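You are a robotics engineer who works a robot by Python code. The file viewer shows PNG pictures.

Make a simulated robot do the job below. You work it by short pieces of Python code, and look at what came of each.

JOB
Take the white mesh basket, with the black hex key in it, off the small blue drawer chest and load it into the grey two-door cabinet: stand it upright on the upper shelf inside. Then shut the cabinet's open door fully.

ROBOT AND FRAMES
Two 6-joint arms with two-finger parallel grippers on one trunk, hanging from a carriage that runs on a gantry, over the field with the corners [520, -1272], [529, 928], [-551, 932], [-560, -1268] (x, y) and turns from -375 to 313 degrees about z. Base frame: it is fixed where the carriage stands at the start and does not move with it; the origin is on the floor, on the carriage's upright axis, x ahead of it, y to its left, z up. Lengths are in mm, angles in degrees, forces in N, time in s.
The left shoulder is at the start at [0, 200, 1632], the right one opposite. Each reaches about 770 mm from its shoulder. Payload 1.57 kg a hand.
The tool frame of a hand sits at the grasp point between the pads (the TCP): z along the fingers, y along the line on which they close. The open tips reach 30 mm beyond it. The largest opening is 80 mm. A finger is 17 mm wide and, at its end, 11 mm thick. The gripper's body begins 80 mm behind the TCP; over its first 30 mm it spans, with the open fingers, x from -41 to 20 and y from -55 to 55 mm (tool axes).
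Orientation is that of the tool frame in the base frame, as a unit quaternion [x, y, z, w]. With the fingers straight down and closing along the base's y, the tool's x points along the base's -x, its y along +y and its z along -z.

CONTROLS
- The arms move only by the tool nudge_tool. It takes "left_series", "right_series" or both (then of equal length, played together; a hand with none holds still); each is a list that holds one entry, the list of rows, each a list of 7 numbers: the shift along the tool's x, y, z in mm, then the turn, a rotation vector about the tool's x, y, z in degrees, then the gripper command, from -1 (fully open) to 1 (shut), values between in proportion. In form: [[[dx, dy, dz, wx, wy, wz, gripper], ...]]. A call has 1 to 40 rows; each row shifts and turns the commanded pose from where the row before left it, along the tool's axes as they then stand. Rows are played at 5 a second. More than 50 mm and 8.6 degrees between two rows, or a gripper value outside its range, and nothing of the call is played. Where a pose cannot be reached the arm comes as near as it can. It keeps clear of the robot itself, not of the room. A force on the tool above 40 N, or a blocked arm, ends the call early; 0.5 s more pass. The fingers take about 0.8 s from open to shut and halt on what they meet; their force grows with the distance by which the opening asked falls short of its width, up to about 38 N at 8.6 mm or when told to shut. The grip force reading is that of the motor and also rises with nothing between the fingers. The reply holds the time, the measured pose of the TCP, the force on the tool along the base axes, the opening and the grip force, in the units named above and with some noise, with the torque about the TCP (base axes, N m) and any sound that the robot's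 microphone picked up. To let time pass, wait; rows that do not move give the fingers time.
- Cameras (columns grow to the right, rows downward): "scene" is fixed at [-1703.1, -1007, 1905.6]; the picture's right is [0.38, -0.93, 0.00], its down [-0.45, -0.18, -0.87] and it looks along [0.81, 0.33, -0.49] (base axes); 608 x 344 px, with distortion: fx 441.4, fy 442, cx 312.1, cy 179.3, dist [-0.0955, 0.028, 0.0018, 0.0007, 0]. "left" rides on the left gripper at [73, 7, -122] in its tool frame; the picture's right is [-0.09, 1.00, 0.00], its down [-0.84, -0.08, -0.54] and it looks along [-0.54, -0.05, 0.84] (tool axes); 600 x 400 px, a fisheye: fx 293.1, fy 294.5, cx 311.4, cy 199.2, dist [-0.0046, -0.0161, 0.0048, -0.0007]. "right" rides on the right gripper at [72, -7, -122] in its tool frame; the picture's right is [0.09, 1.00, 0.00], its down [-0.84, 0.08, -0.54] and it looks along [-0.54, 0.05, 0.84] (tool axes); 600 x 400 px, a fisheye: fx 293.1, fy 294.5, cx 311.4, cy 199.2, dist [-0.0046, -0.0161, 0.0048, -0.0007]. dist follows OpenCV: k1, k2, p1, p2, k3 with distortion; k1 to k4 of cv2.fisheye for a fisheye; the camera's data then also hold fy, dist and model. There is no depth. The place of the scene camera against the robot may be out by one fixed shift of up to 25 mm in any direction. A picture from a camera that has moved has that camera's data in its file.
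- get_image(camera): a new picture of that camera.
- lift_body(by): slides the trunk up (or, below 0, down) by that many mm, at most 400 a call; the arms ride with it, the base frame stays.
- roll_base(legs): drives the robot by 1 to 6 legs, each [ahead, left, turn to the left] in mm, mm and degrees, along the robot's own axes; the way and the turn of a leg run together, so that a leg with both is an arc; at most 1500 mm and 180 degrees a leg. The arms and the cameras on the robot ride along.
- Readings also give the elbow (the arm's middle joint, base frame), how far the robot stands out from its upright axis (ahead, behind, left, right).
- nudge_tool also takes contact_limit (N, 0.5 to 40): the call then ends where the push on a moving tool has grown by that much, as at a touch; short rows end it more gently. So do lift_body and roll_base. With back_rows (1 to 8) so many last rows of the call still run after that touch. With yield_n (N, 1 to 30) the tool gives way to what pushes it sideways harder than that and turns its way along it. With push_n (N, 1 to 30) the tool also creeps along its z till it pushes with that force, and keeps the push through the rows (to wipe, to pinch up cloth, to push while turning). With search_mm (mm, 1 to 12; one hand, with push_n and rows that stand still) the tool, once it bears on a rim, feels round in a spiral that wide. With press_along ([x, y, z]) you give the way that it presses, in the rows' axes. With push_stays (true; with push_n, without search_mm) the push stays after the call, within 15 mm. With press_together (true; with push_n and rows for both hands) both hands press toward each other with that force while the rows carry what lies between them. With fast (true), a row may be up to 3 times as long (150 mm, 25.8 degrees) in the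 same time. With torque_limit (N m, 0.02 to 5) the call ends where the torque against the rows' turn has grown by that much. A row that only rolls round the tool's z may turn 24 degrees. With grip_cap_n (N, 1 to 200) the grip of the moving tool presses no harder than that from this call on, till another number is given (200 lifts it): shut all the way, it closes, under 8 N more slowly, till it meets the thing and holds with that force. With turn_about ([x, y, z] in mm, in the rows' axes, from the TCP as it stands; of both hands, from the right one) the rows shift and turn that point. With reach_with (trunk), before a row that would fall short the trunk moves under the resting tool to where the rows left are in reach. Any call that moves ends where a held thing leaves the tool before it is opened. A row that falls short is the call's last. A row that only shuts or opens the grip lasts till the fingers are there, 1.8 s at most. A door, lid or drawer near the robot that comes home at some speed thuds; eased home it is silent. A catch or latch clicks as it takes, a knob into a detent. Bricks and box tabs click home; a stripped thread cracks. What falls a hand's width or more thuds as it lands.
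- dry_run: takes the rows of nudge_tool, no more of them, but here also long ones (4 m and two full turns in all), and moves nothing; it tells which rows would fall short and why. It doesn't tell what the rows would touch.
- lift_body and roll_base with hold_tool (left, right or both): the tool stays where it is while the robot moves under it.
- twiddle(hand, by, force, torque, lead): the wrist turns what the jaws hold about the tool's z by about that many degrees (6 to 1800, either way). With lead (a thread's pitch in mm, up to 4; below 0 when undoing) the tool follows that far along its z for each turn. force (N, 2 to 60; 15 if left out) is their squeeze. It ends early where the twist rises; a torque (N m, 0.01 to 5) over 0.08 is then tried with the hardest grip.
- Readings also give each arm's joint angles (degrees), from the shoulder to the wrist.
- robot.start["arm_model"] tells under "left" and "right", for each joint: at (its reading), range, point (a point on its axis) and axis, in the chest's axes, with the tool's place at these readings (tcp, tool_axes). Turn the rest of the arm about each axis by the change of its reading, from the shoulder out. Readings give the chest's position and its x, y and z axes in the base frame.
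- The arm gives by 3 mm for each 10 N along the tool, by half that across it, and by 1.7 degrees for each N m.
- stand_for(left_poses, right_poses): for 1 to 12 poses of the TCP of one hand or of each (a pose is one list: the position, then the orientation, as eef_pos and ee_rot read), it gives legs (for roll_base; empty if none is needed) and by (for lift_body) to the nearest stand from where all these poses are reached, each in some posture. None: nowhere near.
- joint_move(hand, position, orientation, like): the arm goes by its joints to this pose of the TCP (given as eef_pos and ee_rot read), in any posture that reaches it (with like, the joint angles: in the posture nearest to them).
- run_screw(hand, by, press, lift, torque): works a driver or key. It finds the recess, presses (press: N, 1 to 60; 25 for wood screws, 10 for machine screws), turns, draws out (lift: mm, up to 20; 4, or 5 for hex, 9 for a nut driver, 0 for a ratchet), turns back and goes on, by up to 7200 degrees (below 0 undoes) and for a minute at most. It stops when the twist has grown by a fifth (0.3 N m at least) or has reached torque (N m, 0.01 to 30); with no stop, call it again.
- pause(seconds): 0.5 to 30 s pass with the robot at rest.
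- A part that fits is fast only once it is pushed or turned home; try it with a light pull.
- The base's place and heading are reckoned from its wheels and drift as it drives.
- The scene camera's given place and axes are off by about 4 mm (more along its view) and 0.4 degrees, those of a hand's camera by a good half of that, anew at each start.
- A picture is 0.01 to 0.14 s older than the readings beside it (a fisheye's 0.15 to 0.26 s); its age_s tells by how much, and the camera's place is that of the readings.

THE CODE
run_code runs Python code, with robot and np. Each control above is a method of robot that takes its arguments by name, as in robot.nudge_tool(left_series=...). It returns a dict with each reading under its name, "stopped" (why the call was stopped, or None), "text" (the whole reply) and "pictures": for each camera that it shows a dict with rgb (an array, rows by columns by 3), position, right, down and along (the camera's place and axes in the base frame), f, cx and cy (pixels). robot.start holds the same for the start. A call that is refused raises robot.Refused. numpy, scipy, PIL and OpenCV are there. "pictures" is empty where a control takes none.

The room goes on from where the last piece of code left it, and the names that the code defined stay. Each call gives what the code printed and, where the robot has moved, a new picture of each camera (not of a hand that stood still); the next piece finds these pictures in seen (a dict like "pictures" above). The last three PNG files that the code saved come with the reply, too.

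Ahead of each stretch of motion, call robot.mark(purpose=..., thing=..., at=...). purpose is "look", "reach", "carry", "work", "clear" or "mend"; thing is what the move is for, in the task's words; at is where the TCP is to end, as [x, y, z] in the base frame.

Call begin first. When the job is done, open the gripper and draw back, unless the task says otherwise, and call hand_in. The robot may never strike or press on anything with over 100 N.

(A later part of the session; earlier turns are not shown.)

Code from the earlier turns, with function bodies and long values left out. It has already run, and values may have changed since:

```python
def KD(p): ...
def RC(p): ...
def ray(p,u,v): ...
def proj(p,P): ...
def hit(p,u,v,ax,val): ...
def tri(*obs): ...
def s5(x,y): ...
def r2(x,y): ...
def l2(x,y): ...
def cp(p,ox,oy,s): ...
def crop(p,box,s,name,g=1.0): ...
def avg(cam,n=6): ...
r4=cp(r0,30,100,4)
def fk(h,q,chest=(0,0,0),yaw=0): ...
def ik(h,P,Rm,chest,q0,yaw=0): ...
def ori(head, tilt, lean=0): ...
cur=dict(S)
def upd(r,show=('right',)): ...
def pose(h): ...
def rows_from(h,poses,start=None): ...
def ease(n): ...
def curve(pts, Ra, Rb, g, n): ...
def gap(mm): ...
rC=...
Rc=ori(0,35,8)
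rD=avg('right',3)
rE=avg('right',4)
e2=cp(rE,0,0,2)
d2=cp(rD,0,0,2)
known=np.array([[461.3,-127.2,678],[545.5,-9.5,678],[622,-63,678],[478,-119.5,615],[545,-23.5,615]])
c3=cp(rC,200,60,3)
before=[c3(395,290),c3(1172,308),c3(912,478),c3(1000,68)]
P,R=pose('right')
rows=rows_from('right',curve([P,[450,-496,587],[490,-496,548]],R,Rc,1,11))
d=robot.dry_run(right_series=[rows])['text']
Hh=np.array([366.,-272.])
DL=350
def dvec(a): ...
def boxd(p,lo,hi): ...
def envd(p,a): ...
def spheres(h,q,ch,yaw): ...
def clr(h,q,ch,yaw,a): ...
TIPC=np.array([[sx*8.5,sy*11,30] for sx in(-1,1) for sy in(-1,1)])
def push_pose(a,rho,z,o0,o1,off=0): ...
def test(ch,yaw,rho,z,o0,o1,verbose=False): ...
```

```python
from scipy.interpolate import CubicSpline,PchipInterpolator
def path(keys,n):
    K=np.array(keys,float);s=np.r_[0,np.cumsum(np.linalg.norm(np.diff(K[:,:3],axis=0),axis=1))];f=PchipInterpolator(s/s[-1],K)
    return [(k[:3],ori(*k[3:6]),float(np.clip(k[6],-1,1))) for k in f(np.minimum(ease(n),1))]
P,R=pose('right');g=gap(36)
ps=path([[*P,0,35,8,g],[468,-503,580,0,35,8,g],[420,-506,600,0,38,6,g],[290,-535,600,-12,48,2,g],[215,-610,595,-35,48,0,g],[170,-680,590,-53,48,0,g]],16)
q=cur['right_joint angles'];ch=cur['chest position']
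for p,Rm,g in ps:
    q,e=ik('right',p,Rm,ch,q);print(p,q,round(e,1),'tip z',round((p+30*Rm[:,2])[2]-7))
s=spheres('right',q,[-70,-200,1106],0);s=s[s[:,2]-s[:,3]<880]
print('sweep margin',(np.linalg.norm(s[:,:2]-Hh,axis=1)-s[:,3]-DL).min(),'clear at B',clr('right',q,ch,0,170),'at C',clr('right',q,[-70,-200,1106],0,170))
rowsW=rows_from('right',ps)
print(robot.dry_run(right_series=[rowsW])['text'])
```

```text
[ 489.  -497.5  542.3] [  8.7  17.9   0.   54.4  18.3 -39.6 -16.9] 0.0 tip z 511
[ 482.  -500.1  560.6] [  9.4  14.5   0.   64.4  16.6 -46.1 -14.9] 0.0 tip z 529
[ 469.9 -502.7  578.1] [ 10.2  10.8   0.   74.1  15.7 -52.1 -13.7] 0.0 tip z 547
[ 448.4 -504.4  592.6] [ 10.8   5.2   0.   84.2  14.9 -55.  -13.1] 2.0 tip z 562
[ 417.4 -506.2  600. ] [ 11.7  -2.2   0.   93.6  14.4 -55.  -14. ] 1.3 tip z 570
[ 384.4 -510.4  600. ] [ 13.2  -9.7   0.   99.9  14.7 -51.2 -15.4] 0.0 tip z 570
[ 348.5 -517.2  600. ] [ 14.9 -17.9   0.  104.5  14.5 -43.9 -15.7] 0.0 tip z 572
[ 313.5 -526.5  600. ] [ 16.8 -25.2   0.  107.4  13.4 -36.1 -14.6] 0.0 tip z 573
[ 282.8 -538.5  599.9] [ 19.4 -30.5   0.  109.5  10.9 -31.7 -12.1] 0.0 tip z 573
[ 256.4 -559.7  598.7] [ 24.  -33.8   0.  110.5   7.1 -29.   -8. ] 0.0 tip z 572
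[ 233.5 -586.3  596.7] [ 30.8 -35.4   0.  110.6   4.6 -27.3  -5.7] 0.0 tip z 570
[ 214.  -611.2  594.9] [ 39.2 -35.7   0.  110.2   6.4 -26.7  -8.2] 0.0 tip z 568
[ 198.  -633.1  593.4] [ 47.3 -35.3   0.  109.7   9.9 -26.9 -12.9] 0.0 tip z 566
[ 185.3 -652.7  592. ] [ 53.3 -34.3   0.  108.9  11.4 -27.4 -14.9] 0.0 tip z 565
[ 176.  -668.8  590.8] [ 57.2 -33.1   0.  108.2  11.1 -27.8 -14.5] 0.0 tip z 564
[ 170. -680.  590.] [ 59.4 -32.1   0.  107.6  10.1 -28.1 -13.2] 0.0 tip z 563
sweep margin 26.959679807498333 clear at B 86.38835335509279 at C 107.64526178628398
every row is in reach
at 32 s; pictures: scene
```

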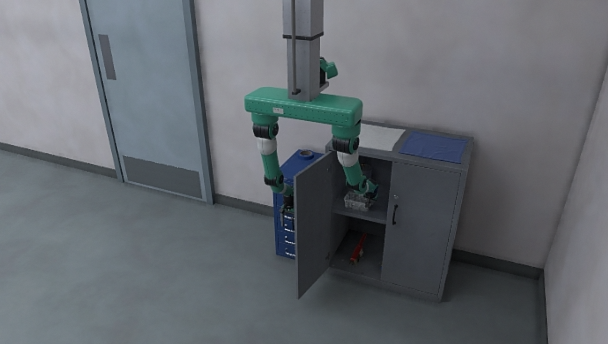

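```python
g=gap(36)
ps=path([[*P,0,35,8,g],[470,-503,578,0,37,8,g],[420,-506,597,0,42,6,g],[290,-535,597,-12,48,2,g],[200,-615,593,-38,48,0,g],[145,-695,590,-60,48,0,g]],16)
q=cur['right_joint angles']
for p,Rm,_ in ps: q,e=ik('right',p,Rm,ch,q)
s=spheres('right',q,[-80,-195,1106],0);s=s[s[:,2]-s[:,3]<880]
print('sweep margin',(np.linalg.norm(s[:,:2]-Hh,axis=1)-s[:,3]-DL).min())
robot.mark(purpose='clear',thing='white mesh basket',at=[145,-695,590])
r=upd(robot.nudge_tool(right_series=[[[0,0,0,0,0,0,g]]]))
rF=robot.get_image(camera='right')['pictures']['right'];crop(rF,(250,20,600,260),3,'a.png',1.2)
rowsW=rows_from('right',ps)
d=robot.dry_run(right_series=[rowsW])['text'];print(d)
if 'every row' in d and cur['right_finger_gap']>30:
    r=upd(robot.nudge_tool(right_series=[rowsW]))
    if not r['stopped']:
        robot.mark(purpose='reach',thing="the cabinet's open door",at=[157,-195,704])
        upd(robot.roll_base(legs=[[-105,77,0]]),('right','left'))
scF=avg('scene',6);crop(scF,(270,130,430,300),7,'b.png',1.6)
```

```text
sweep margin 51.857791152991524
stopped: None | clock 32.6 | base [26.1, -275.2, -0.5] chest [25.0, -272.1, 1106.1]
  right eef_pos=[491.5, -495.3, 527.9] ee_rot=[0.021, 0.952, 0.066, 0.299] wrist_force=[0.5, 0.1, 0.5] torque=[0.0, 0.0, 0.02] finger_gap=35.7 grip_force=0.0 joint angles=[7.8, 21.3, 0.0, 45.3, 20.1, -34.2, -19.1] elbow=[161.0, -491.3, 834.4]
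  extra {'left_mean force': [-0.07, -0.12, 0.06], 'right_mean force': [-0.02, -0.25, 0.06], "right joints allow a turn about the tool's z of": [190.0, -150.0]}
every row is in reach
stopped: None | clock 36.5 | base [26.1, -275.2, -0.5] chest [25.0, -272.0, 1106.1]
  right eef_pos=[147.0, -695.7, 590.7] ee_rot=[0.457, 0.791, -0.201, 0.353] wrist_force=[-0.7, -0.6, -0.2] torque=[-0.01, 0.01, -0.02] finger_gap=35.7 grip_force=0.0 joint angles=[63.6, -32.0, 0.0, 108.0, 6.7, -28.2, -8.4] elbow=[-33.1, -354.3, 832.0]
  extra {"right joints allow a turn about the tool's z of": [180.0, -160.0]}
stopped: None | clock 38.4 | base [-81.9, -196.5, -0.2] chest [-80.5, -194.5, 1105.2]
  right eef_pos=[42.0, -617.1, 591.2] ee_rot=[0.457, 0.79, -0.203, 0.354] wrist_force=[-1.0, -0.1, 1.2] torque=[0.01, 0.01, -0.02] finger_gap=35.7 grip_force=0.0 joint angles=[63.5, -32.0, 0.0, 108.0, 6.6, -28.2, -8.3] elbow=[-140.7, -275.6, 830.0]
  left eef_pos=[150.2, 3.6, 414.5] ee_rot=[0.003, 1.0, 0.0, 0.0] wrist_force=[0.4, -0.4, -0.1] torque=[0.01, 0.04, -0.04] finger_gap=79.9 grip_force=0.0 joint angles=[0.1, 4.9, 0.0, 48.6, 0.0, -53.5, 0.0] elbow=[-16.0, 4.5, 807.7]
at 38 s; pictures: scene, right, left, a.png, b.png
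```

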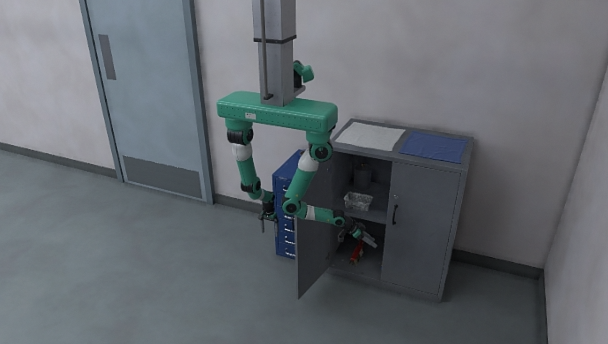

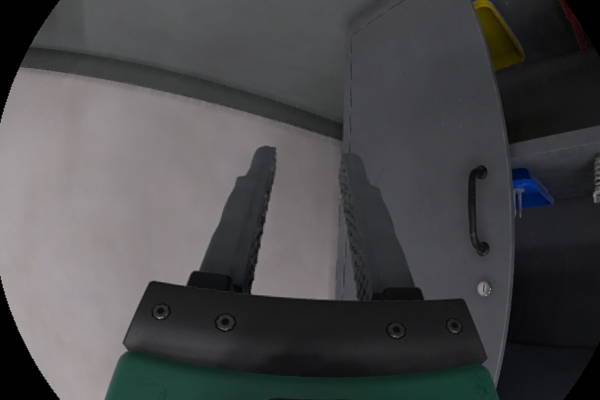

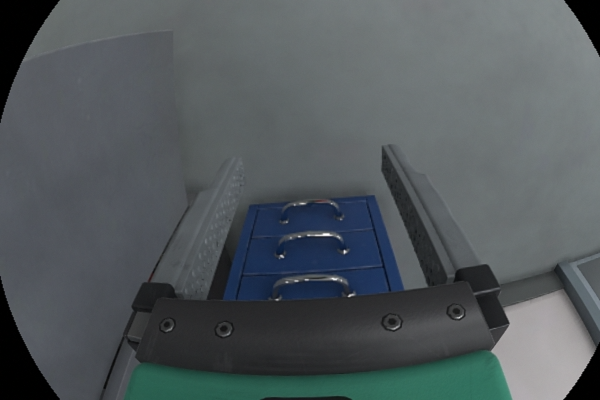

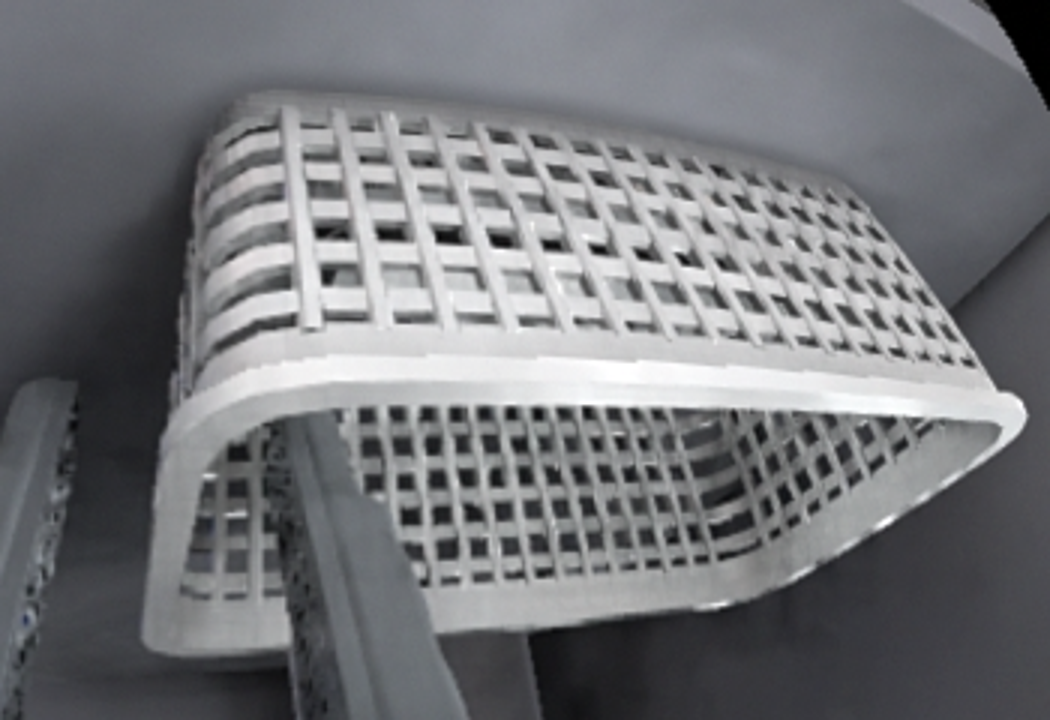

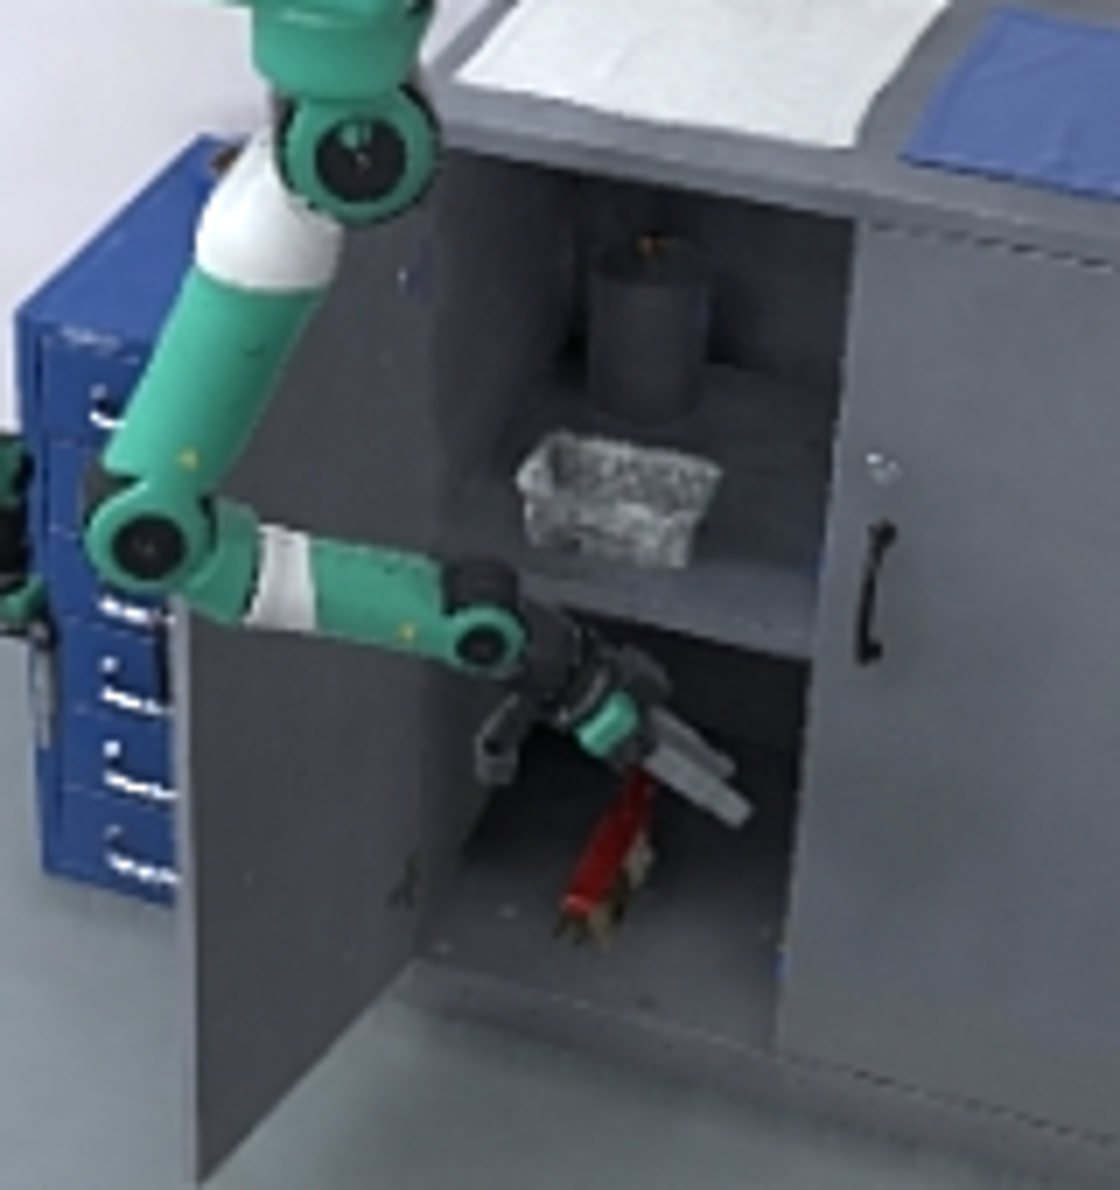

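```python
ch=cur['chest position'];rho,zc,o0,o1=205,690,(-52,62),(-40,60)
PL,RL=pose('left');Pp,Rp=push_pose(170,rho,zc,o0,o1,14)
reach=path([[*PL,0,0,0,-1],[165,-45,530,-14,28,0,0],[168,-115,655,-34,54,0,1],[*Pp,*o0,0,1]],14)
angs=167+(254-167)*ease(22)
arc=[(*push_pose(a,rho,zc,o0,o1),1) for a in angs]
q=cur['left_joint angles'];sR=spheres('right',cur['right_joint angles'],ch,0)
for (p,Rm,g),a in zip(reach+arc,[170]*14+list(np.maximum(angs,170))):
    q,e=ik('left',p,Rm,ch,q);sL=spheres('left',q,ch,0)
    print(p,q,round(e,1),round(clr('left',q,ch,0,a)),round((np.linalg.norm(sL[:,None,:3]-sR[None,:,:3],axis=2)-sL[:,None,3]-sR[None,:,3]).min()))
fin=[(*push_pose(a,rho,zc,o0,o1),1) for a in(262,270,274)]
print(robot.dry_run(left_series=[rows_from('left',reach+arc+fin)])['text'])
lF=seen['left'];print('door free bottom',tri((lF,173,30),l2(370,37)))
```

```text
[152.2  -0.7 426.1] [ -1.4   1.    0.   57.   -0.  -55.    0.2] 0.6 129 186
[155.1  -7.3 443.4] [ -3.   -4.3   0.   67.3   0.  -55.   -0.2] 3.1 122 180
[158.5 -16.1 465.3] [ -4.9  -9.7   0.   78.    0.2 -55.   -0.9] 2.2 114 177
[161.9 -27.  490.8] [ -7.  -14.6   0.   87.7   0.7 -54.2  -2.2] 0.0 105 178
[164.4 -39.7 518.8] [ -9.  -19.3   0.   96.1   1.9 -51.3  -4.3] 0.0 96 182
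[165.7 -53.8 548.7] [-10.7 -23.8   0.  103.3   4.2 -47.6  -7.8] 0.0 87 184
[166.7 -68.6 580.8] [-11.3 -27.7   0.  109.6   8.8 -43.5 -13.9] 0.0 82 183
[167.5 -84.6 612.1] [-11.  -30.6   0.  114.5  16.2 -40.3 -22.8] 0.0 82 183
[ 167.9 -102.1  639.5] [-10.5 -32.2   0.  118.   24.9 -39.2 -32.7] 0.0 87 182
[ 167.8 -121.   660.9] [-10.9 -32.3   0.  120.3  32.1 -40.2 -40.4] 0.0 83 181
[ 164.6 -141.8  677.5] [-12.7 -32.    0.  121.9  36.8 -41.5 -45. ] 0.0 70 181
[ 159.7 -162.1  690.1] [-15.4 -31.3   0.  123.   39.7 -42.7 -47.5] 0.0 57 180
[ 155.2 -179.2  698.8] [-17.9 -30.3   0.  123.5  41.2 -43.9 -48.6] 0.0 46 179
[ 152.1 -191.1  704.1] [-19.7 -29.4   0.  123.8  41.9 -44.9 -49. ] 0.0 38 178
[ 150.8 -200.3  704.1] [-24.1 -29.    0.  123.6  37.9 -42.2 -43.9] 0.0 29 174
[ 148.8 -208.8  704.1] [-28.4 -28.6   0.  123.4  33.3 -39.9 -38.3] 0.0 26 169
[ 146.7 -219.4  704.1] [-33.7 -28.    0.  123.1  26.4 -37.4 -30.1] 0.0 30 161
[ 145.  -232.1  704.2] [-39.3 -26.8   0.  122.6  17.9 -35.8 -20.3] 0.0 34 148
[ 144.1 -246.5  704.2] [-44.8 -25.    0.  121.7   8.9 -35.3 -10. ] 0.0 40 135
[ 144.1 -262.4  704.2] [-49.8 -22.7   0.  120.3   0.5 -35.9  -0.6] 0.0 45 122
[ 145.5 -279.4  704.3] [-53.9 -19.9   0.  118.5  -6.2 -37.3   7. ] 0.0 51 109
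[ 148.5 -297.2  704.3] [-57.  -16.7   0.  116.2 -11.3 -38.9  12.7] 0.0 56 97
[ 153.3 -315.4  704.4] [-59.3 -13.1   0.  113.5 -14.9 -40.4  16.7] 0.0 62 88
[ 159.9 -333.6  704.4] [-60.8  -9.4   0.  110.3 -17.3 -41.5  19.5] 0.0 67 82
[ 168.3 -351.3  704.5] [-61.6  -5.6   0.  106.6 -19.  -42.3  21.4] 0.0 72 81
[ 178.3 -368.1  704.5] [-61.9  -1.8   0.  102.7 -20.  -42.5  22.6] 0.0 76 79
[ 189.7 -383.8  704.6] [-61.7   2.    0.   98.5 -20.7 -42.4  23.4] 0.0 80 79
[ 201.8 -397.6  704.6] [-61.3   5.6   0.   94.2 -21.2 -41.9  24. ] 0.0 81 81
[ 213.8 -409.1  704.6] [-60.7   8.7   0.   90.2 -21.5 -41.2  24.5] 0.0 77 83
[ 225.9 -419.1  704.7] [-60.1  11.7   0.   86.2 -21.7 -40.3  24.8] 0.0 74 86
[ 237.8 -427.5  704.7] [-59.3  14.5   0.   82.3 -21.9 -39.2  25.1] 0.0 70 88
[ 249.2 -434.5  704.8] [-58.6  17.1   0.   78.6 -22.  -38.1  25.3] 0.0 66 90
[ 259.6 -440.   704.8] [-57.8  19.3   0.   75.2 -22.1 -37.   25.5] 0.0 63 94
[ 268.8 -444.2  704.8] [-57.2  21.3   0.   72.2 -22.1 -36.   25.7] 0.0 60 95
[ 276.3 -447.2  704.8] [-56.6  22.8   0.   69.7 -22.2 -35.   25.8] 0.0 57 97
[ 281.8 -449.3  704.9] [-56.2  24.    0.   67.8 -22.3 -34.3  25.9] 0.0 55 98
left hand would fall short: row 2, 39 (row 2: joint 5 at its end (1 is at the shoulder); short by 19.0 mm and 4.0 degrees; another posture of the arm reaches the last pose; with reach_with the robot looks for a place from which the rows are in reach)
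door free bottom (array([  27.7, -232.1,   23.5]), array([1., 1.]))
at 38 s; pictures: scene
```

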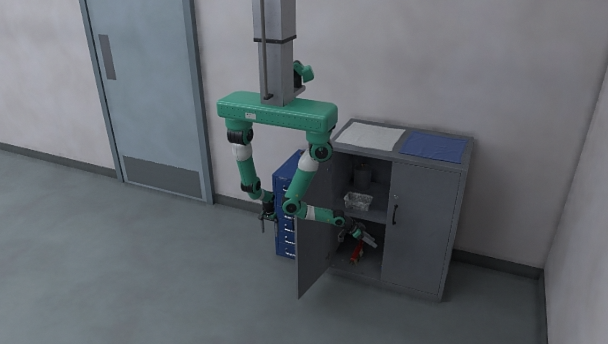

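```python
print(hit(lF,173,30,2,56),hit(*l2(370,37),2,56))
reach=path([[*PL,0,0,0,-1],[160,-45,530,-14,36,0,0],[166,-115,655,-34,56,0,1],[*Pp,*o0,0,1]],14)
print(robot.dry_run(left_series=[rows_from('left',reach+arc+fin)])['text'])
for p,Rm,g in fin:
    q,e=ik('left',p,Rm,ch,q);print(p,q,e)
```

```text
[  31.6 -216.2   56. ] [  30.8 -219.1   56. ]
every row is in reach
[ 308.4 -456.6  704.9] [-54.1  29.5   0.   58.6 -22.8 -30.6  26.5] 3.5546378687424877e-13
[ 335.8 -460.3  705. ] [-51.9  35.4   0.   48.  -24.  -25.9  27.9] 3.6544779162336697e-13
[ 349.7 -460.5  705. ] [-50.5  38.6   0.   41.9 -24.1 -22.7  27.7] 3.1465896211777127e-13
at 38 s; pictures: scene
```

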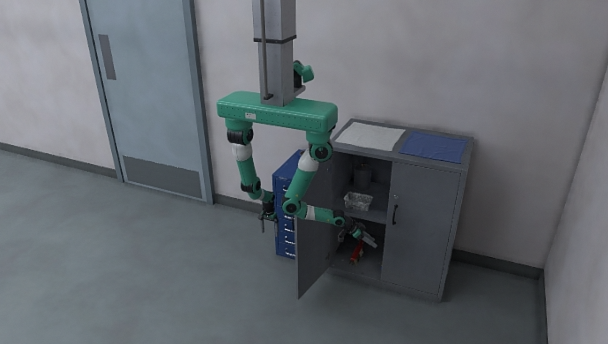

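```python
robot.mark(purpose='reach',thing="the cabinet's open door",at=Pp.tolist())
r=upd(robot.nudge_tool(left_series=[rows_from('left',reach)]),('left',))
if not r['stopped'] and np.linalg.norm(pose('left')[0]-Pp)<8:
    robot.mark(purpose='work',thing="the cabinet's open door",at=fin[1][0].tolist())
    r=upd(robot.nudge_tool(left_series=[rows_from('left',arc)]),('left',));print(r['text'][-300:])
```

```text
stopped: None | clock 41.7 | base [-82.1, -196.3, -0.2] chest [-80.9, -194.1, 1105.2]
  left eef_pos=[150.9, -189.9, 704.5] ee_rot=[0.378, 0.769, -0.226, 0.463] wrist_force=[-0.3, 0.1, -0.3] torque=[0.0, -0.04, 0.03] finger_gap=0.8 grip_force=0.2 joint angles=[-19.3, -29.9, 0.0, 124.2, 42.1, -45.0, -49.4] elbow=[-194.7, 44.9, 827.5]
  extra {"left joints allow a turn about the tool's z of": [120.0, -220.0]}
stopped: None | clock 46.7 | base [-82.1, -196.3, -0.2] chest [-81.0, -194.0, 1105.2]
  left eef_pos=[282.6, -448.2, 705.5] ee_rot=[0.31, 0.808, -0.178, 0.469] wrist_force=[0.7, -0.1, 0.2] torque=[0.02, -0.03, 0.0] finger_gap=0.8 grip_force=0.0 joint angles=[-55.9, 24.0, 0.0, 67.8, -22.5, -34.5, 26.0] elbow=[5.8, -122.1, 840.3]
  extra {"left joints allow a turn about the tool's z of": [200.0, -140.0]}
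a turn about the tool's z of: [200.0, -140.0]
trunk travel left (down, up): [-105.0, 531.0]
robot x, y, heading: [-82.1, -196.3, -0.2]
stands out: [395.0, 121.0, 287.0, 460.0]
chest position: [-81.0, -194.0, 1105.2]
chest axes: [[1.0, -0.0066, -0.0001], [0.0066, 1.0, 0.0001], [0.0001, -0.0001, 1.0]]
at 47 s; pictures: scene, left
```

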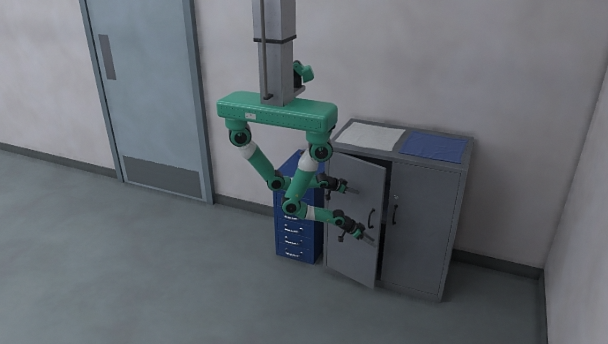

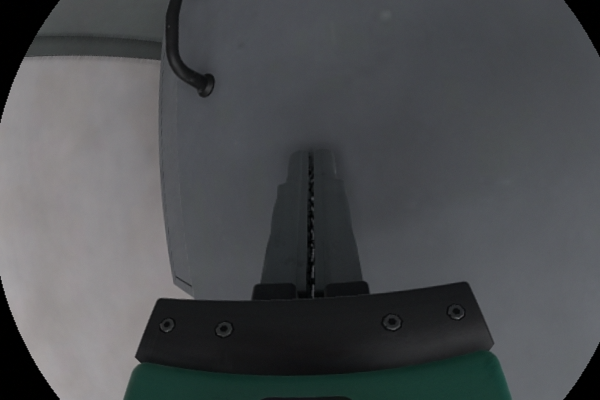

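```python
fin=[(*push_pose(a,rho,zc,o0,o1),1) for a in np.r_[np.arange(255.4,268.1,1.4),np.arange(268.8,274.1,0.7)]]
r=upd(robot.nudge_tool(left_series=[rows_from('left',fin)],contact_limit=14),('left',));print(r['text'][:400])
scG=avg('scene',6);crop(scG,(310,130,480,310),6,'a.png',1.6)
rH=avg('right',3);crop(rH,(330,0,600,400),3,'b.png',1.6)
```

```text
stopped: stopped in row 18 (left hand): the force on the tool changed by as much as was asked; the commanded pose now lies on the row's line, as far along as the tool got | clock 50.9 | base [-82.0, -196.3, -0.2] chest [-81.9, -192.9, 1104.9]
  left eef_pos=[338.6, -461.7, 703.8] ee_rot=[0.294, 0.814, -0.173, 0.47] wrist_force=[-7.0, 3.4, 3.3] torque=[-0.02, -0.05, 0.05] finger_gap=0.6 grip_force=0.0 joint angles=[-51.3, 36.7, 0.0, 45.4, -24.8, -24.6, 29.0] elbow=[47.5, -158.2, 886.2]
  extra {"left joints allow a turn about the tool's z of": [200.0, -140.0], 'heard': 'click', 'stopped in row 18 (left hand)': "the force on the tool changed by as much as was asked; the commanded pose now lies on the row's line, as far along as the tool got"}
clock: 50.9
left_eef_pos: [338.6, -461.7, 703.8]
left_ee_rot: [0.294, 0.814, -0.173, 0.47]
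left_wrist_force: [-7.0, 3.4, 3.3]
left_torque: [-0.02, -0.05, 0.05]
left_finger_gap: 0.6
left_grip_force: 0.0
left_joint angles: [-51.3, 36.7, 0.0, 45.4, -24.8, -24.6, 29.0]
left_elbow: [47.5, -158.2, 886.2]
right_eef_pos: [38.9, -616.5, 590.4]
right_ee_rot: [0.457, 0.791, -0.202, 0.353]
right_wrist_force:
at 51 s; pictures: scene, left, a.png, b.png
```

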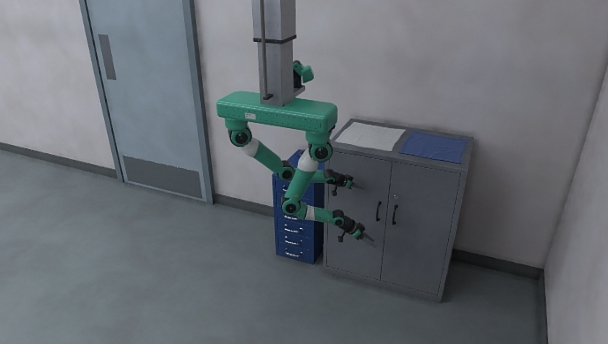

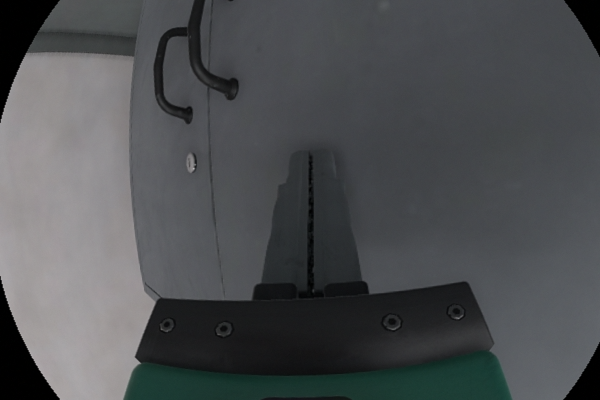

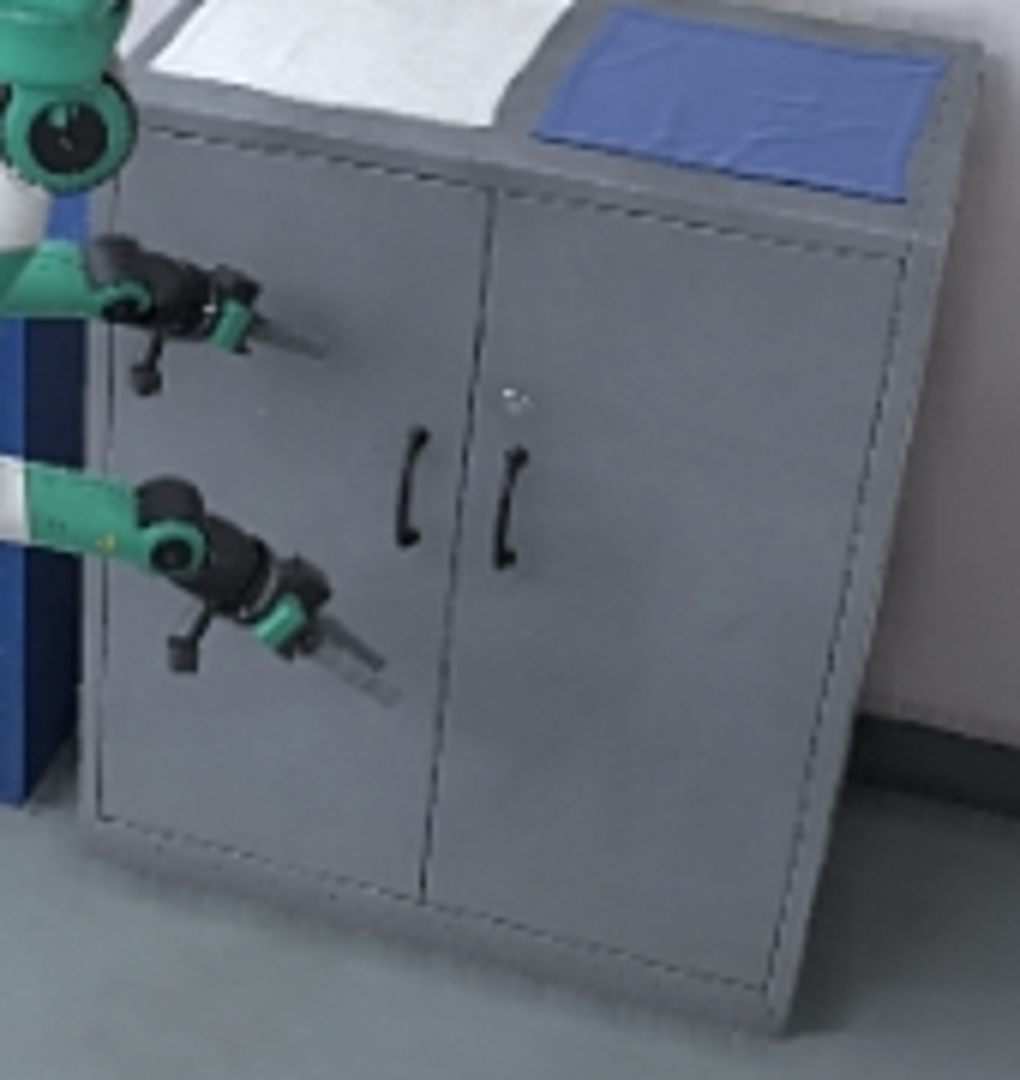

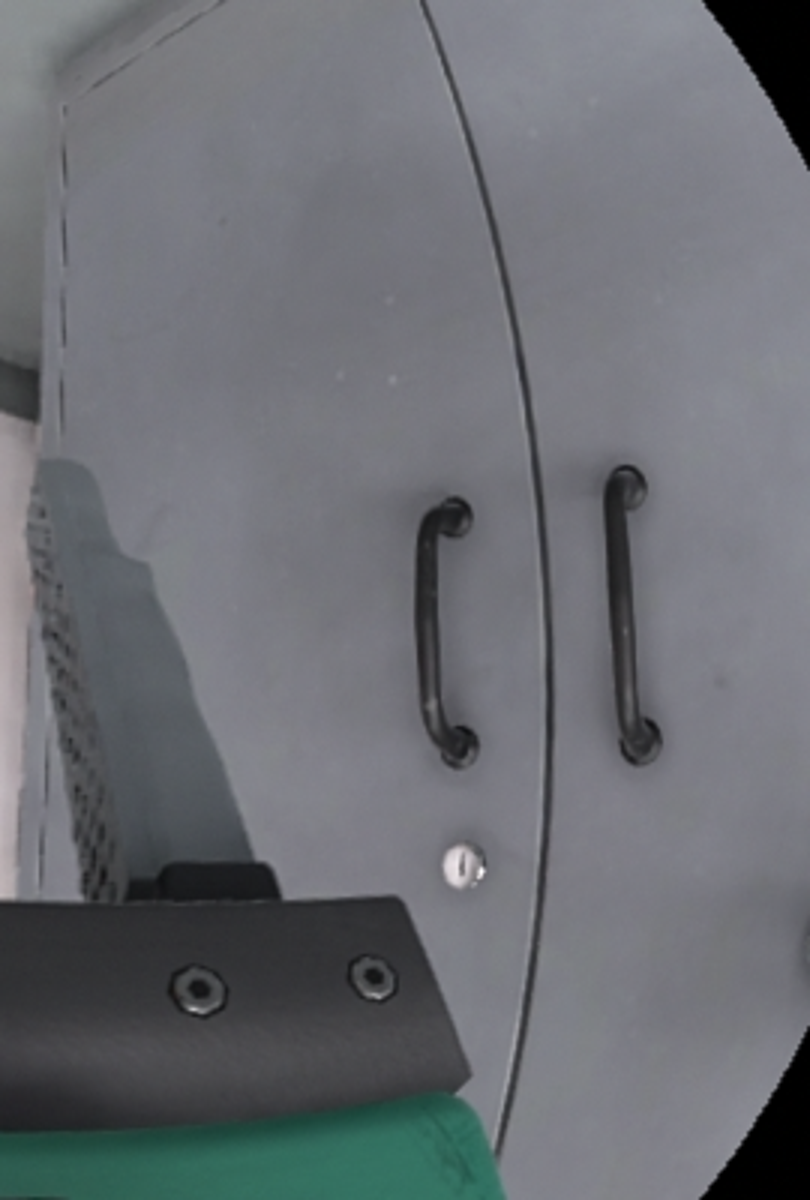

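```python
P,R=pose('left');E=P+[-125,70,0]
robot.mark(purpose='clear',thing="the cabinet's door",at=E.tolist())
ps=[(p,Rm,1 if i<2 else -1) for i,(p,Rm,_) in enumerate(curve([P,P+[-60,10,0],E],R,R,1,8))]
r=upd(robot.nudge_tool(left_series=[rows_from('left',ps)],right_series=[[[0,0,0,0,0,0,-1]]*8]),('left','right'))
scG=avg('scene',6);crop(scG,(260,110,480,310),5,'a.png',1.6)
lH=avg('left',3);crop(lH,(100,0,400,300),3,'b.png',1.6)
```

```text
stopped: None | clock 53.6 | base [-82.1, -196.3, -0.2] chest [-79.4, -193.8, 1105.3]
  left eef_pos=[217.3, -390.8, 704.4] ee_rot=[0.294, 0.815, -0.173, 0.469] wrist_force=[0.3, -0.3, 0.4] torque=[0.01, 0.02, -0.03] finger_gap=79.6 grip_force=0.0 joint angles=[-61.2, 7.5, 0.0, 92.5, -26.6, -45.1, 30.9] elbow=[-44.8, -58.4, 809.3]
  right eef_pos=[40.4, -617.1, 590.4] ee_rot=[0.457, 0.791, -0.202, 0.353] wrist_force=[0.0, 0.2, 0.5] torque=[-0.01, 0.03, -0.01] finger_gap=80.0 grip_force=0.0 joint angles=[63.9, -32.0, 0.0, 107.9, 7.1, -28.2, -9.1] elbow=[-140.1, -274.6, 829.4]
  extra {"left joints allow a turn about the tool's z of": [200.0, -140.0], "right joints allow a turn about the tool's z of": [180.0, -160.0]}
at 54 s; pictures: scene, right, left, a.png, b.png
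```

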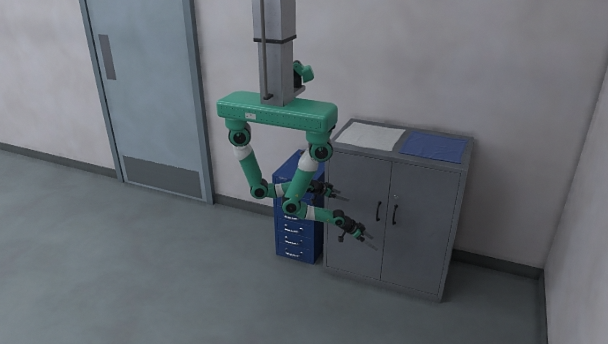

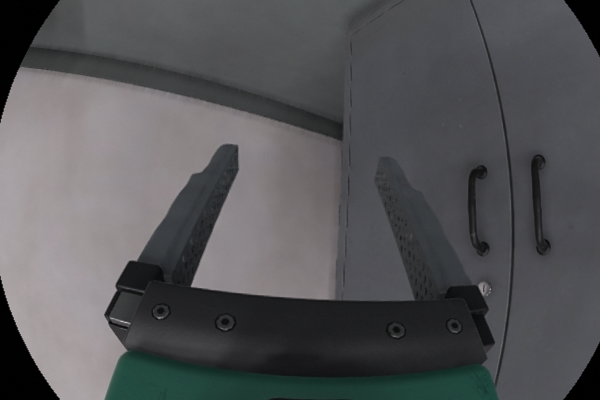

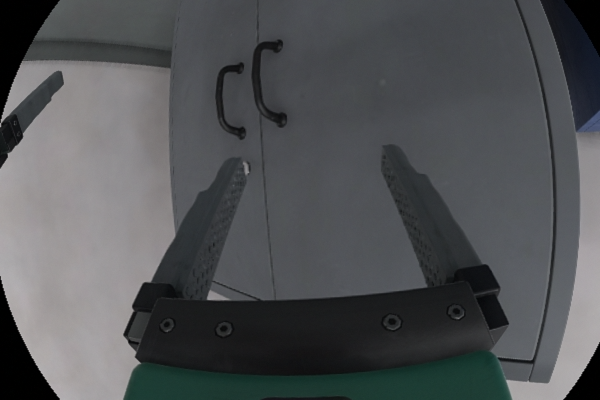

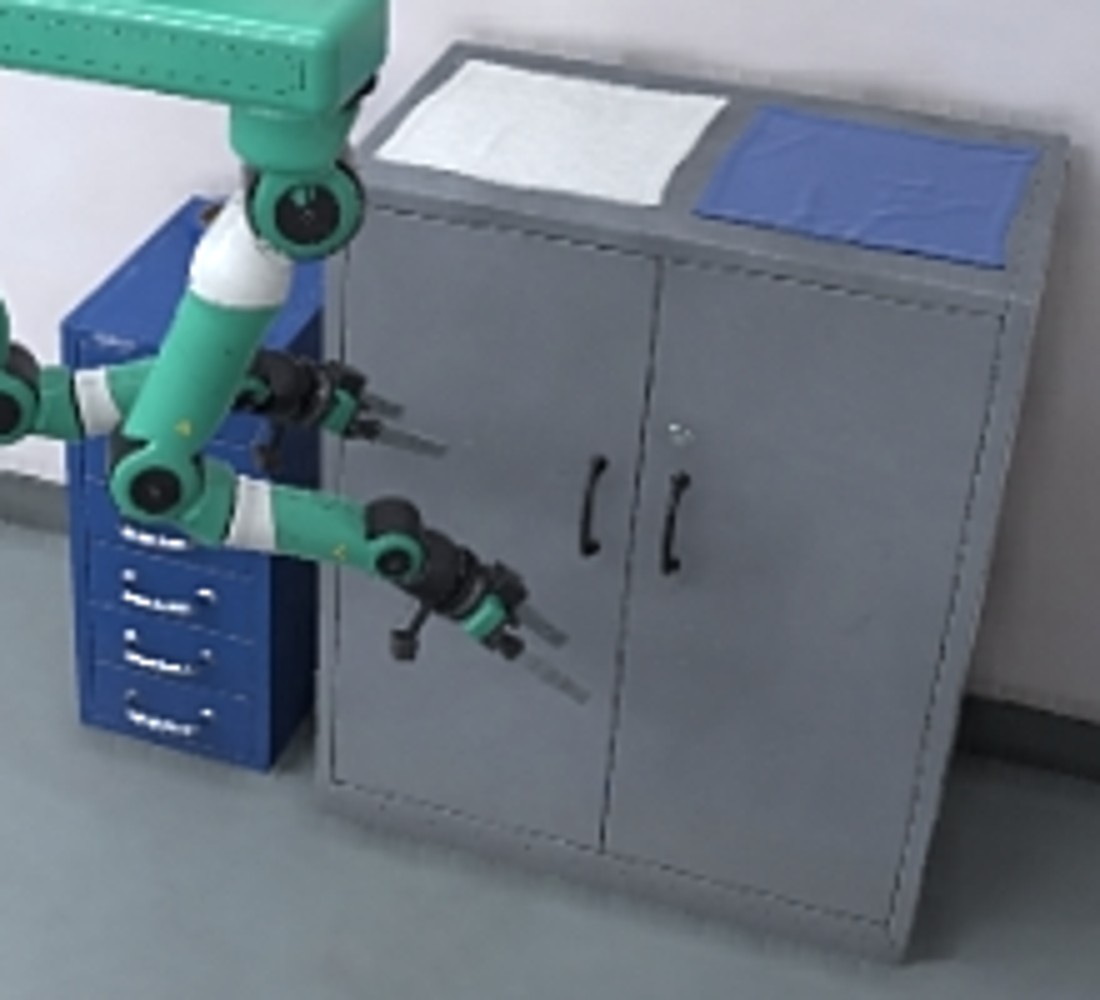

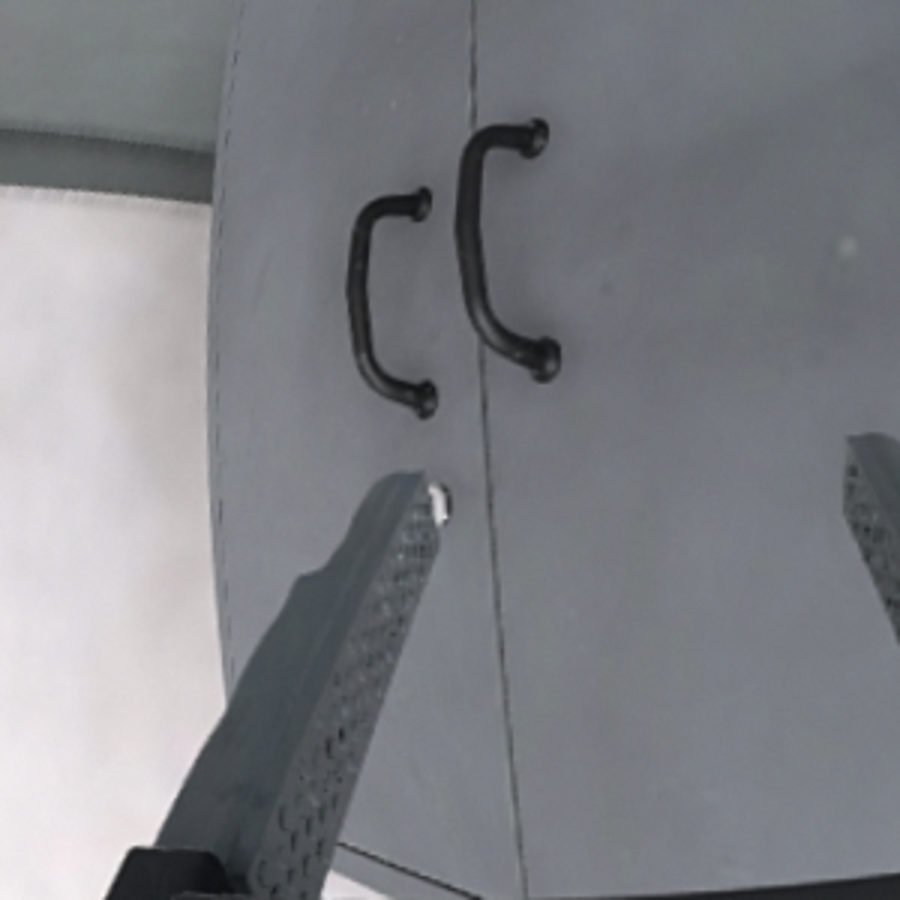

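Request:
hand_in()

```text
Handed in.
```

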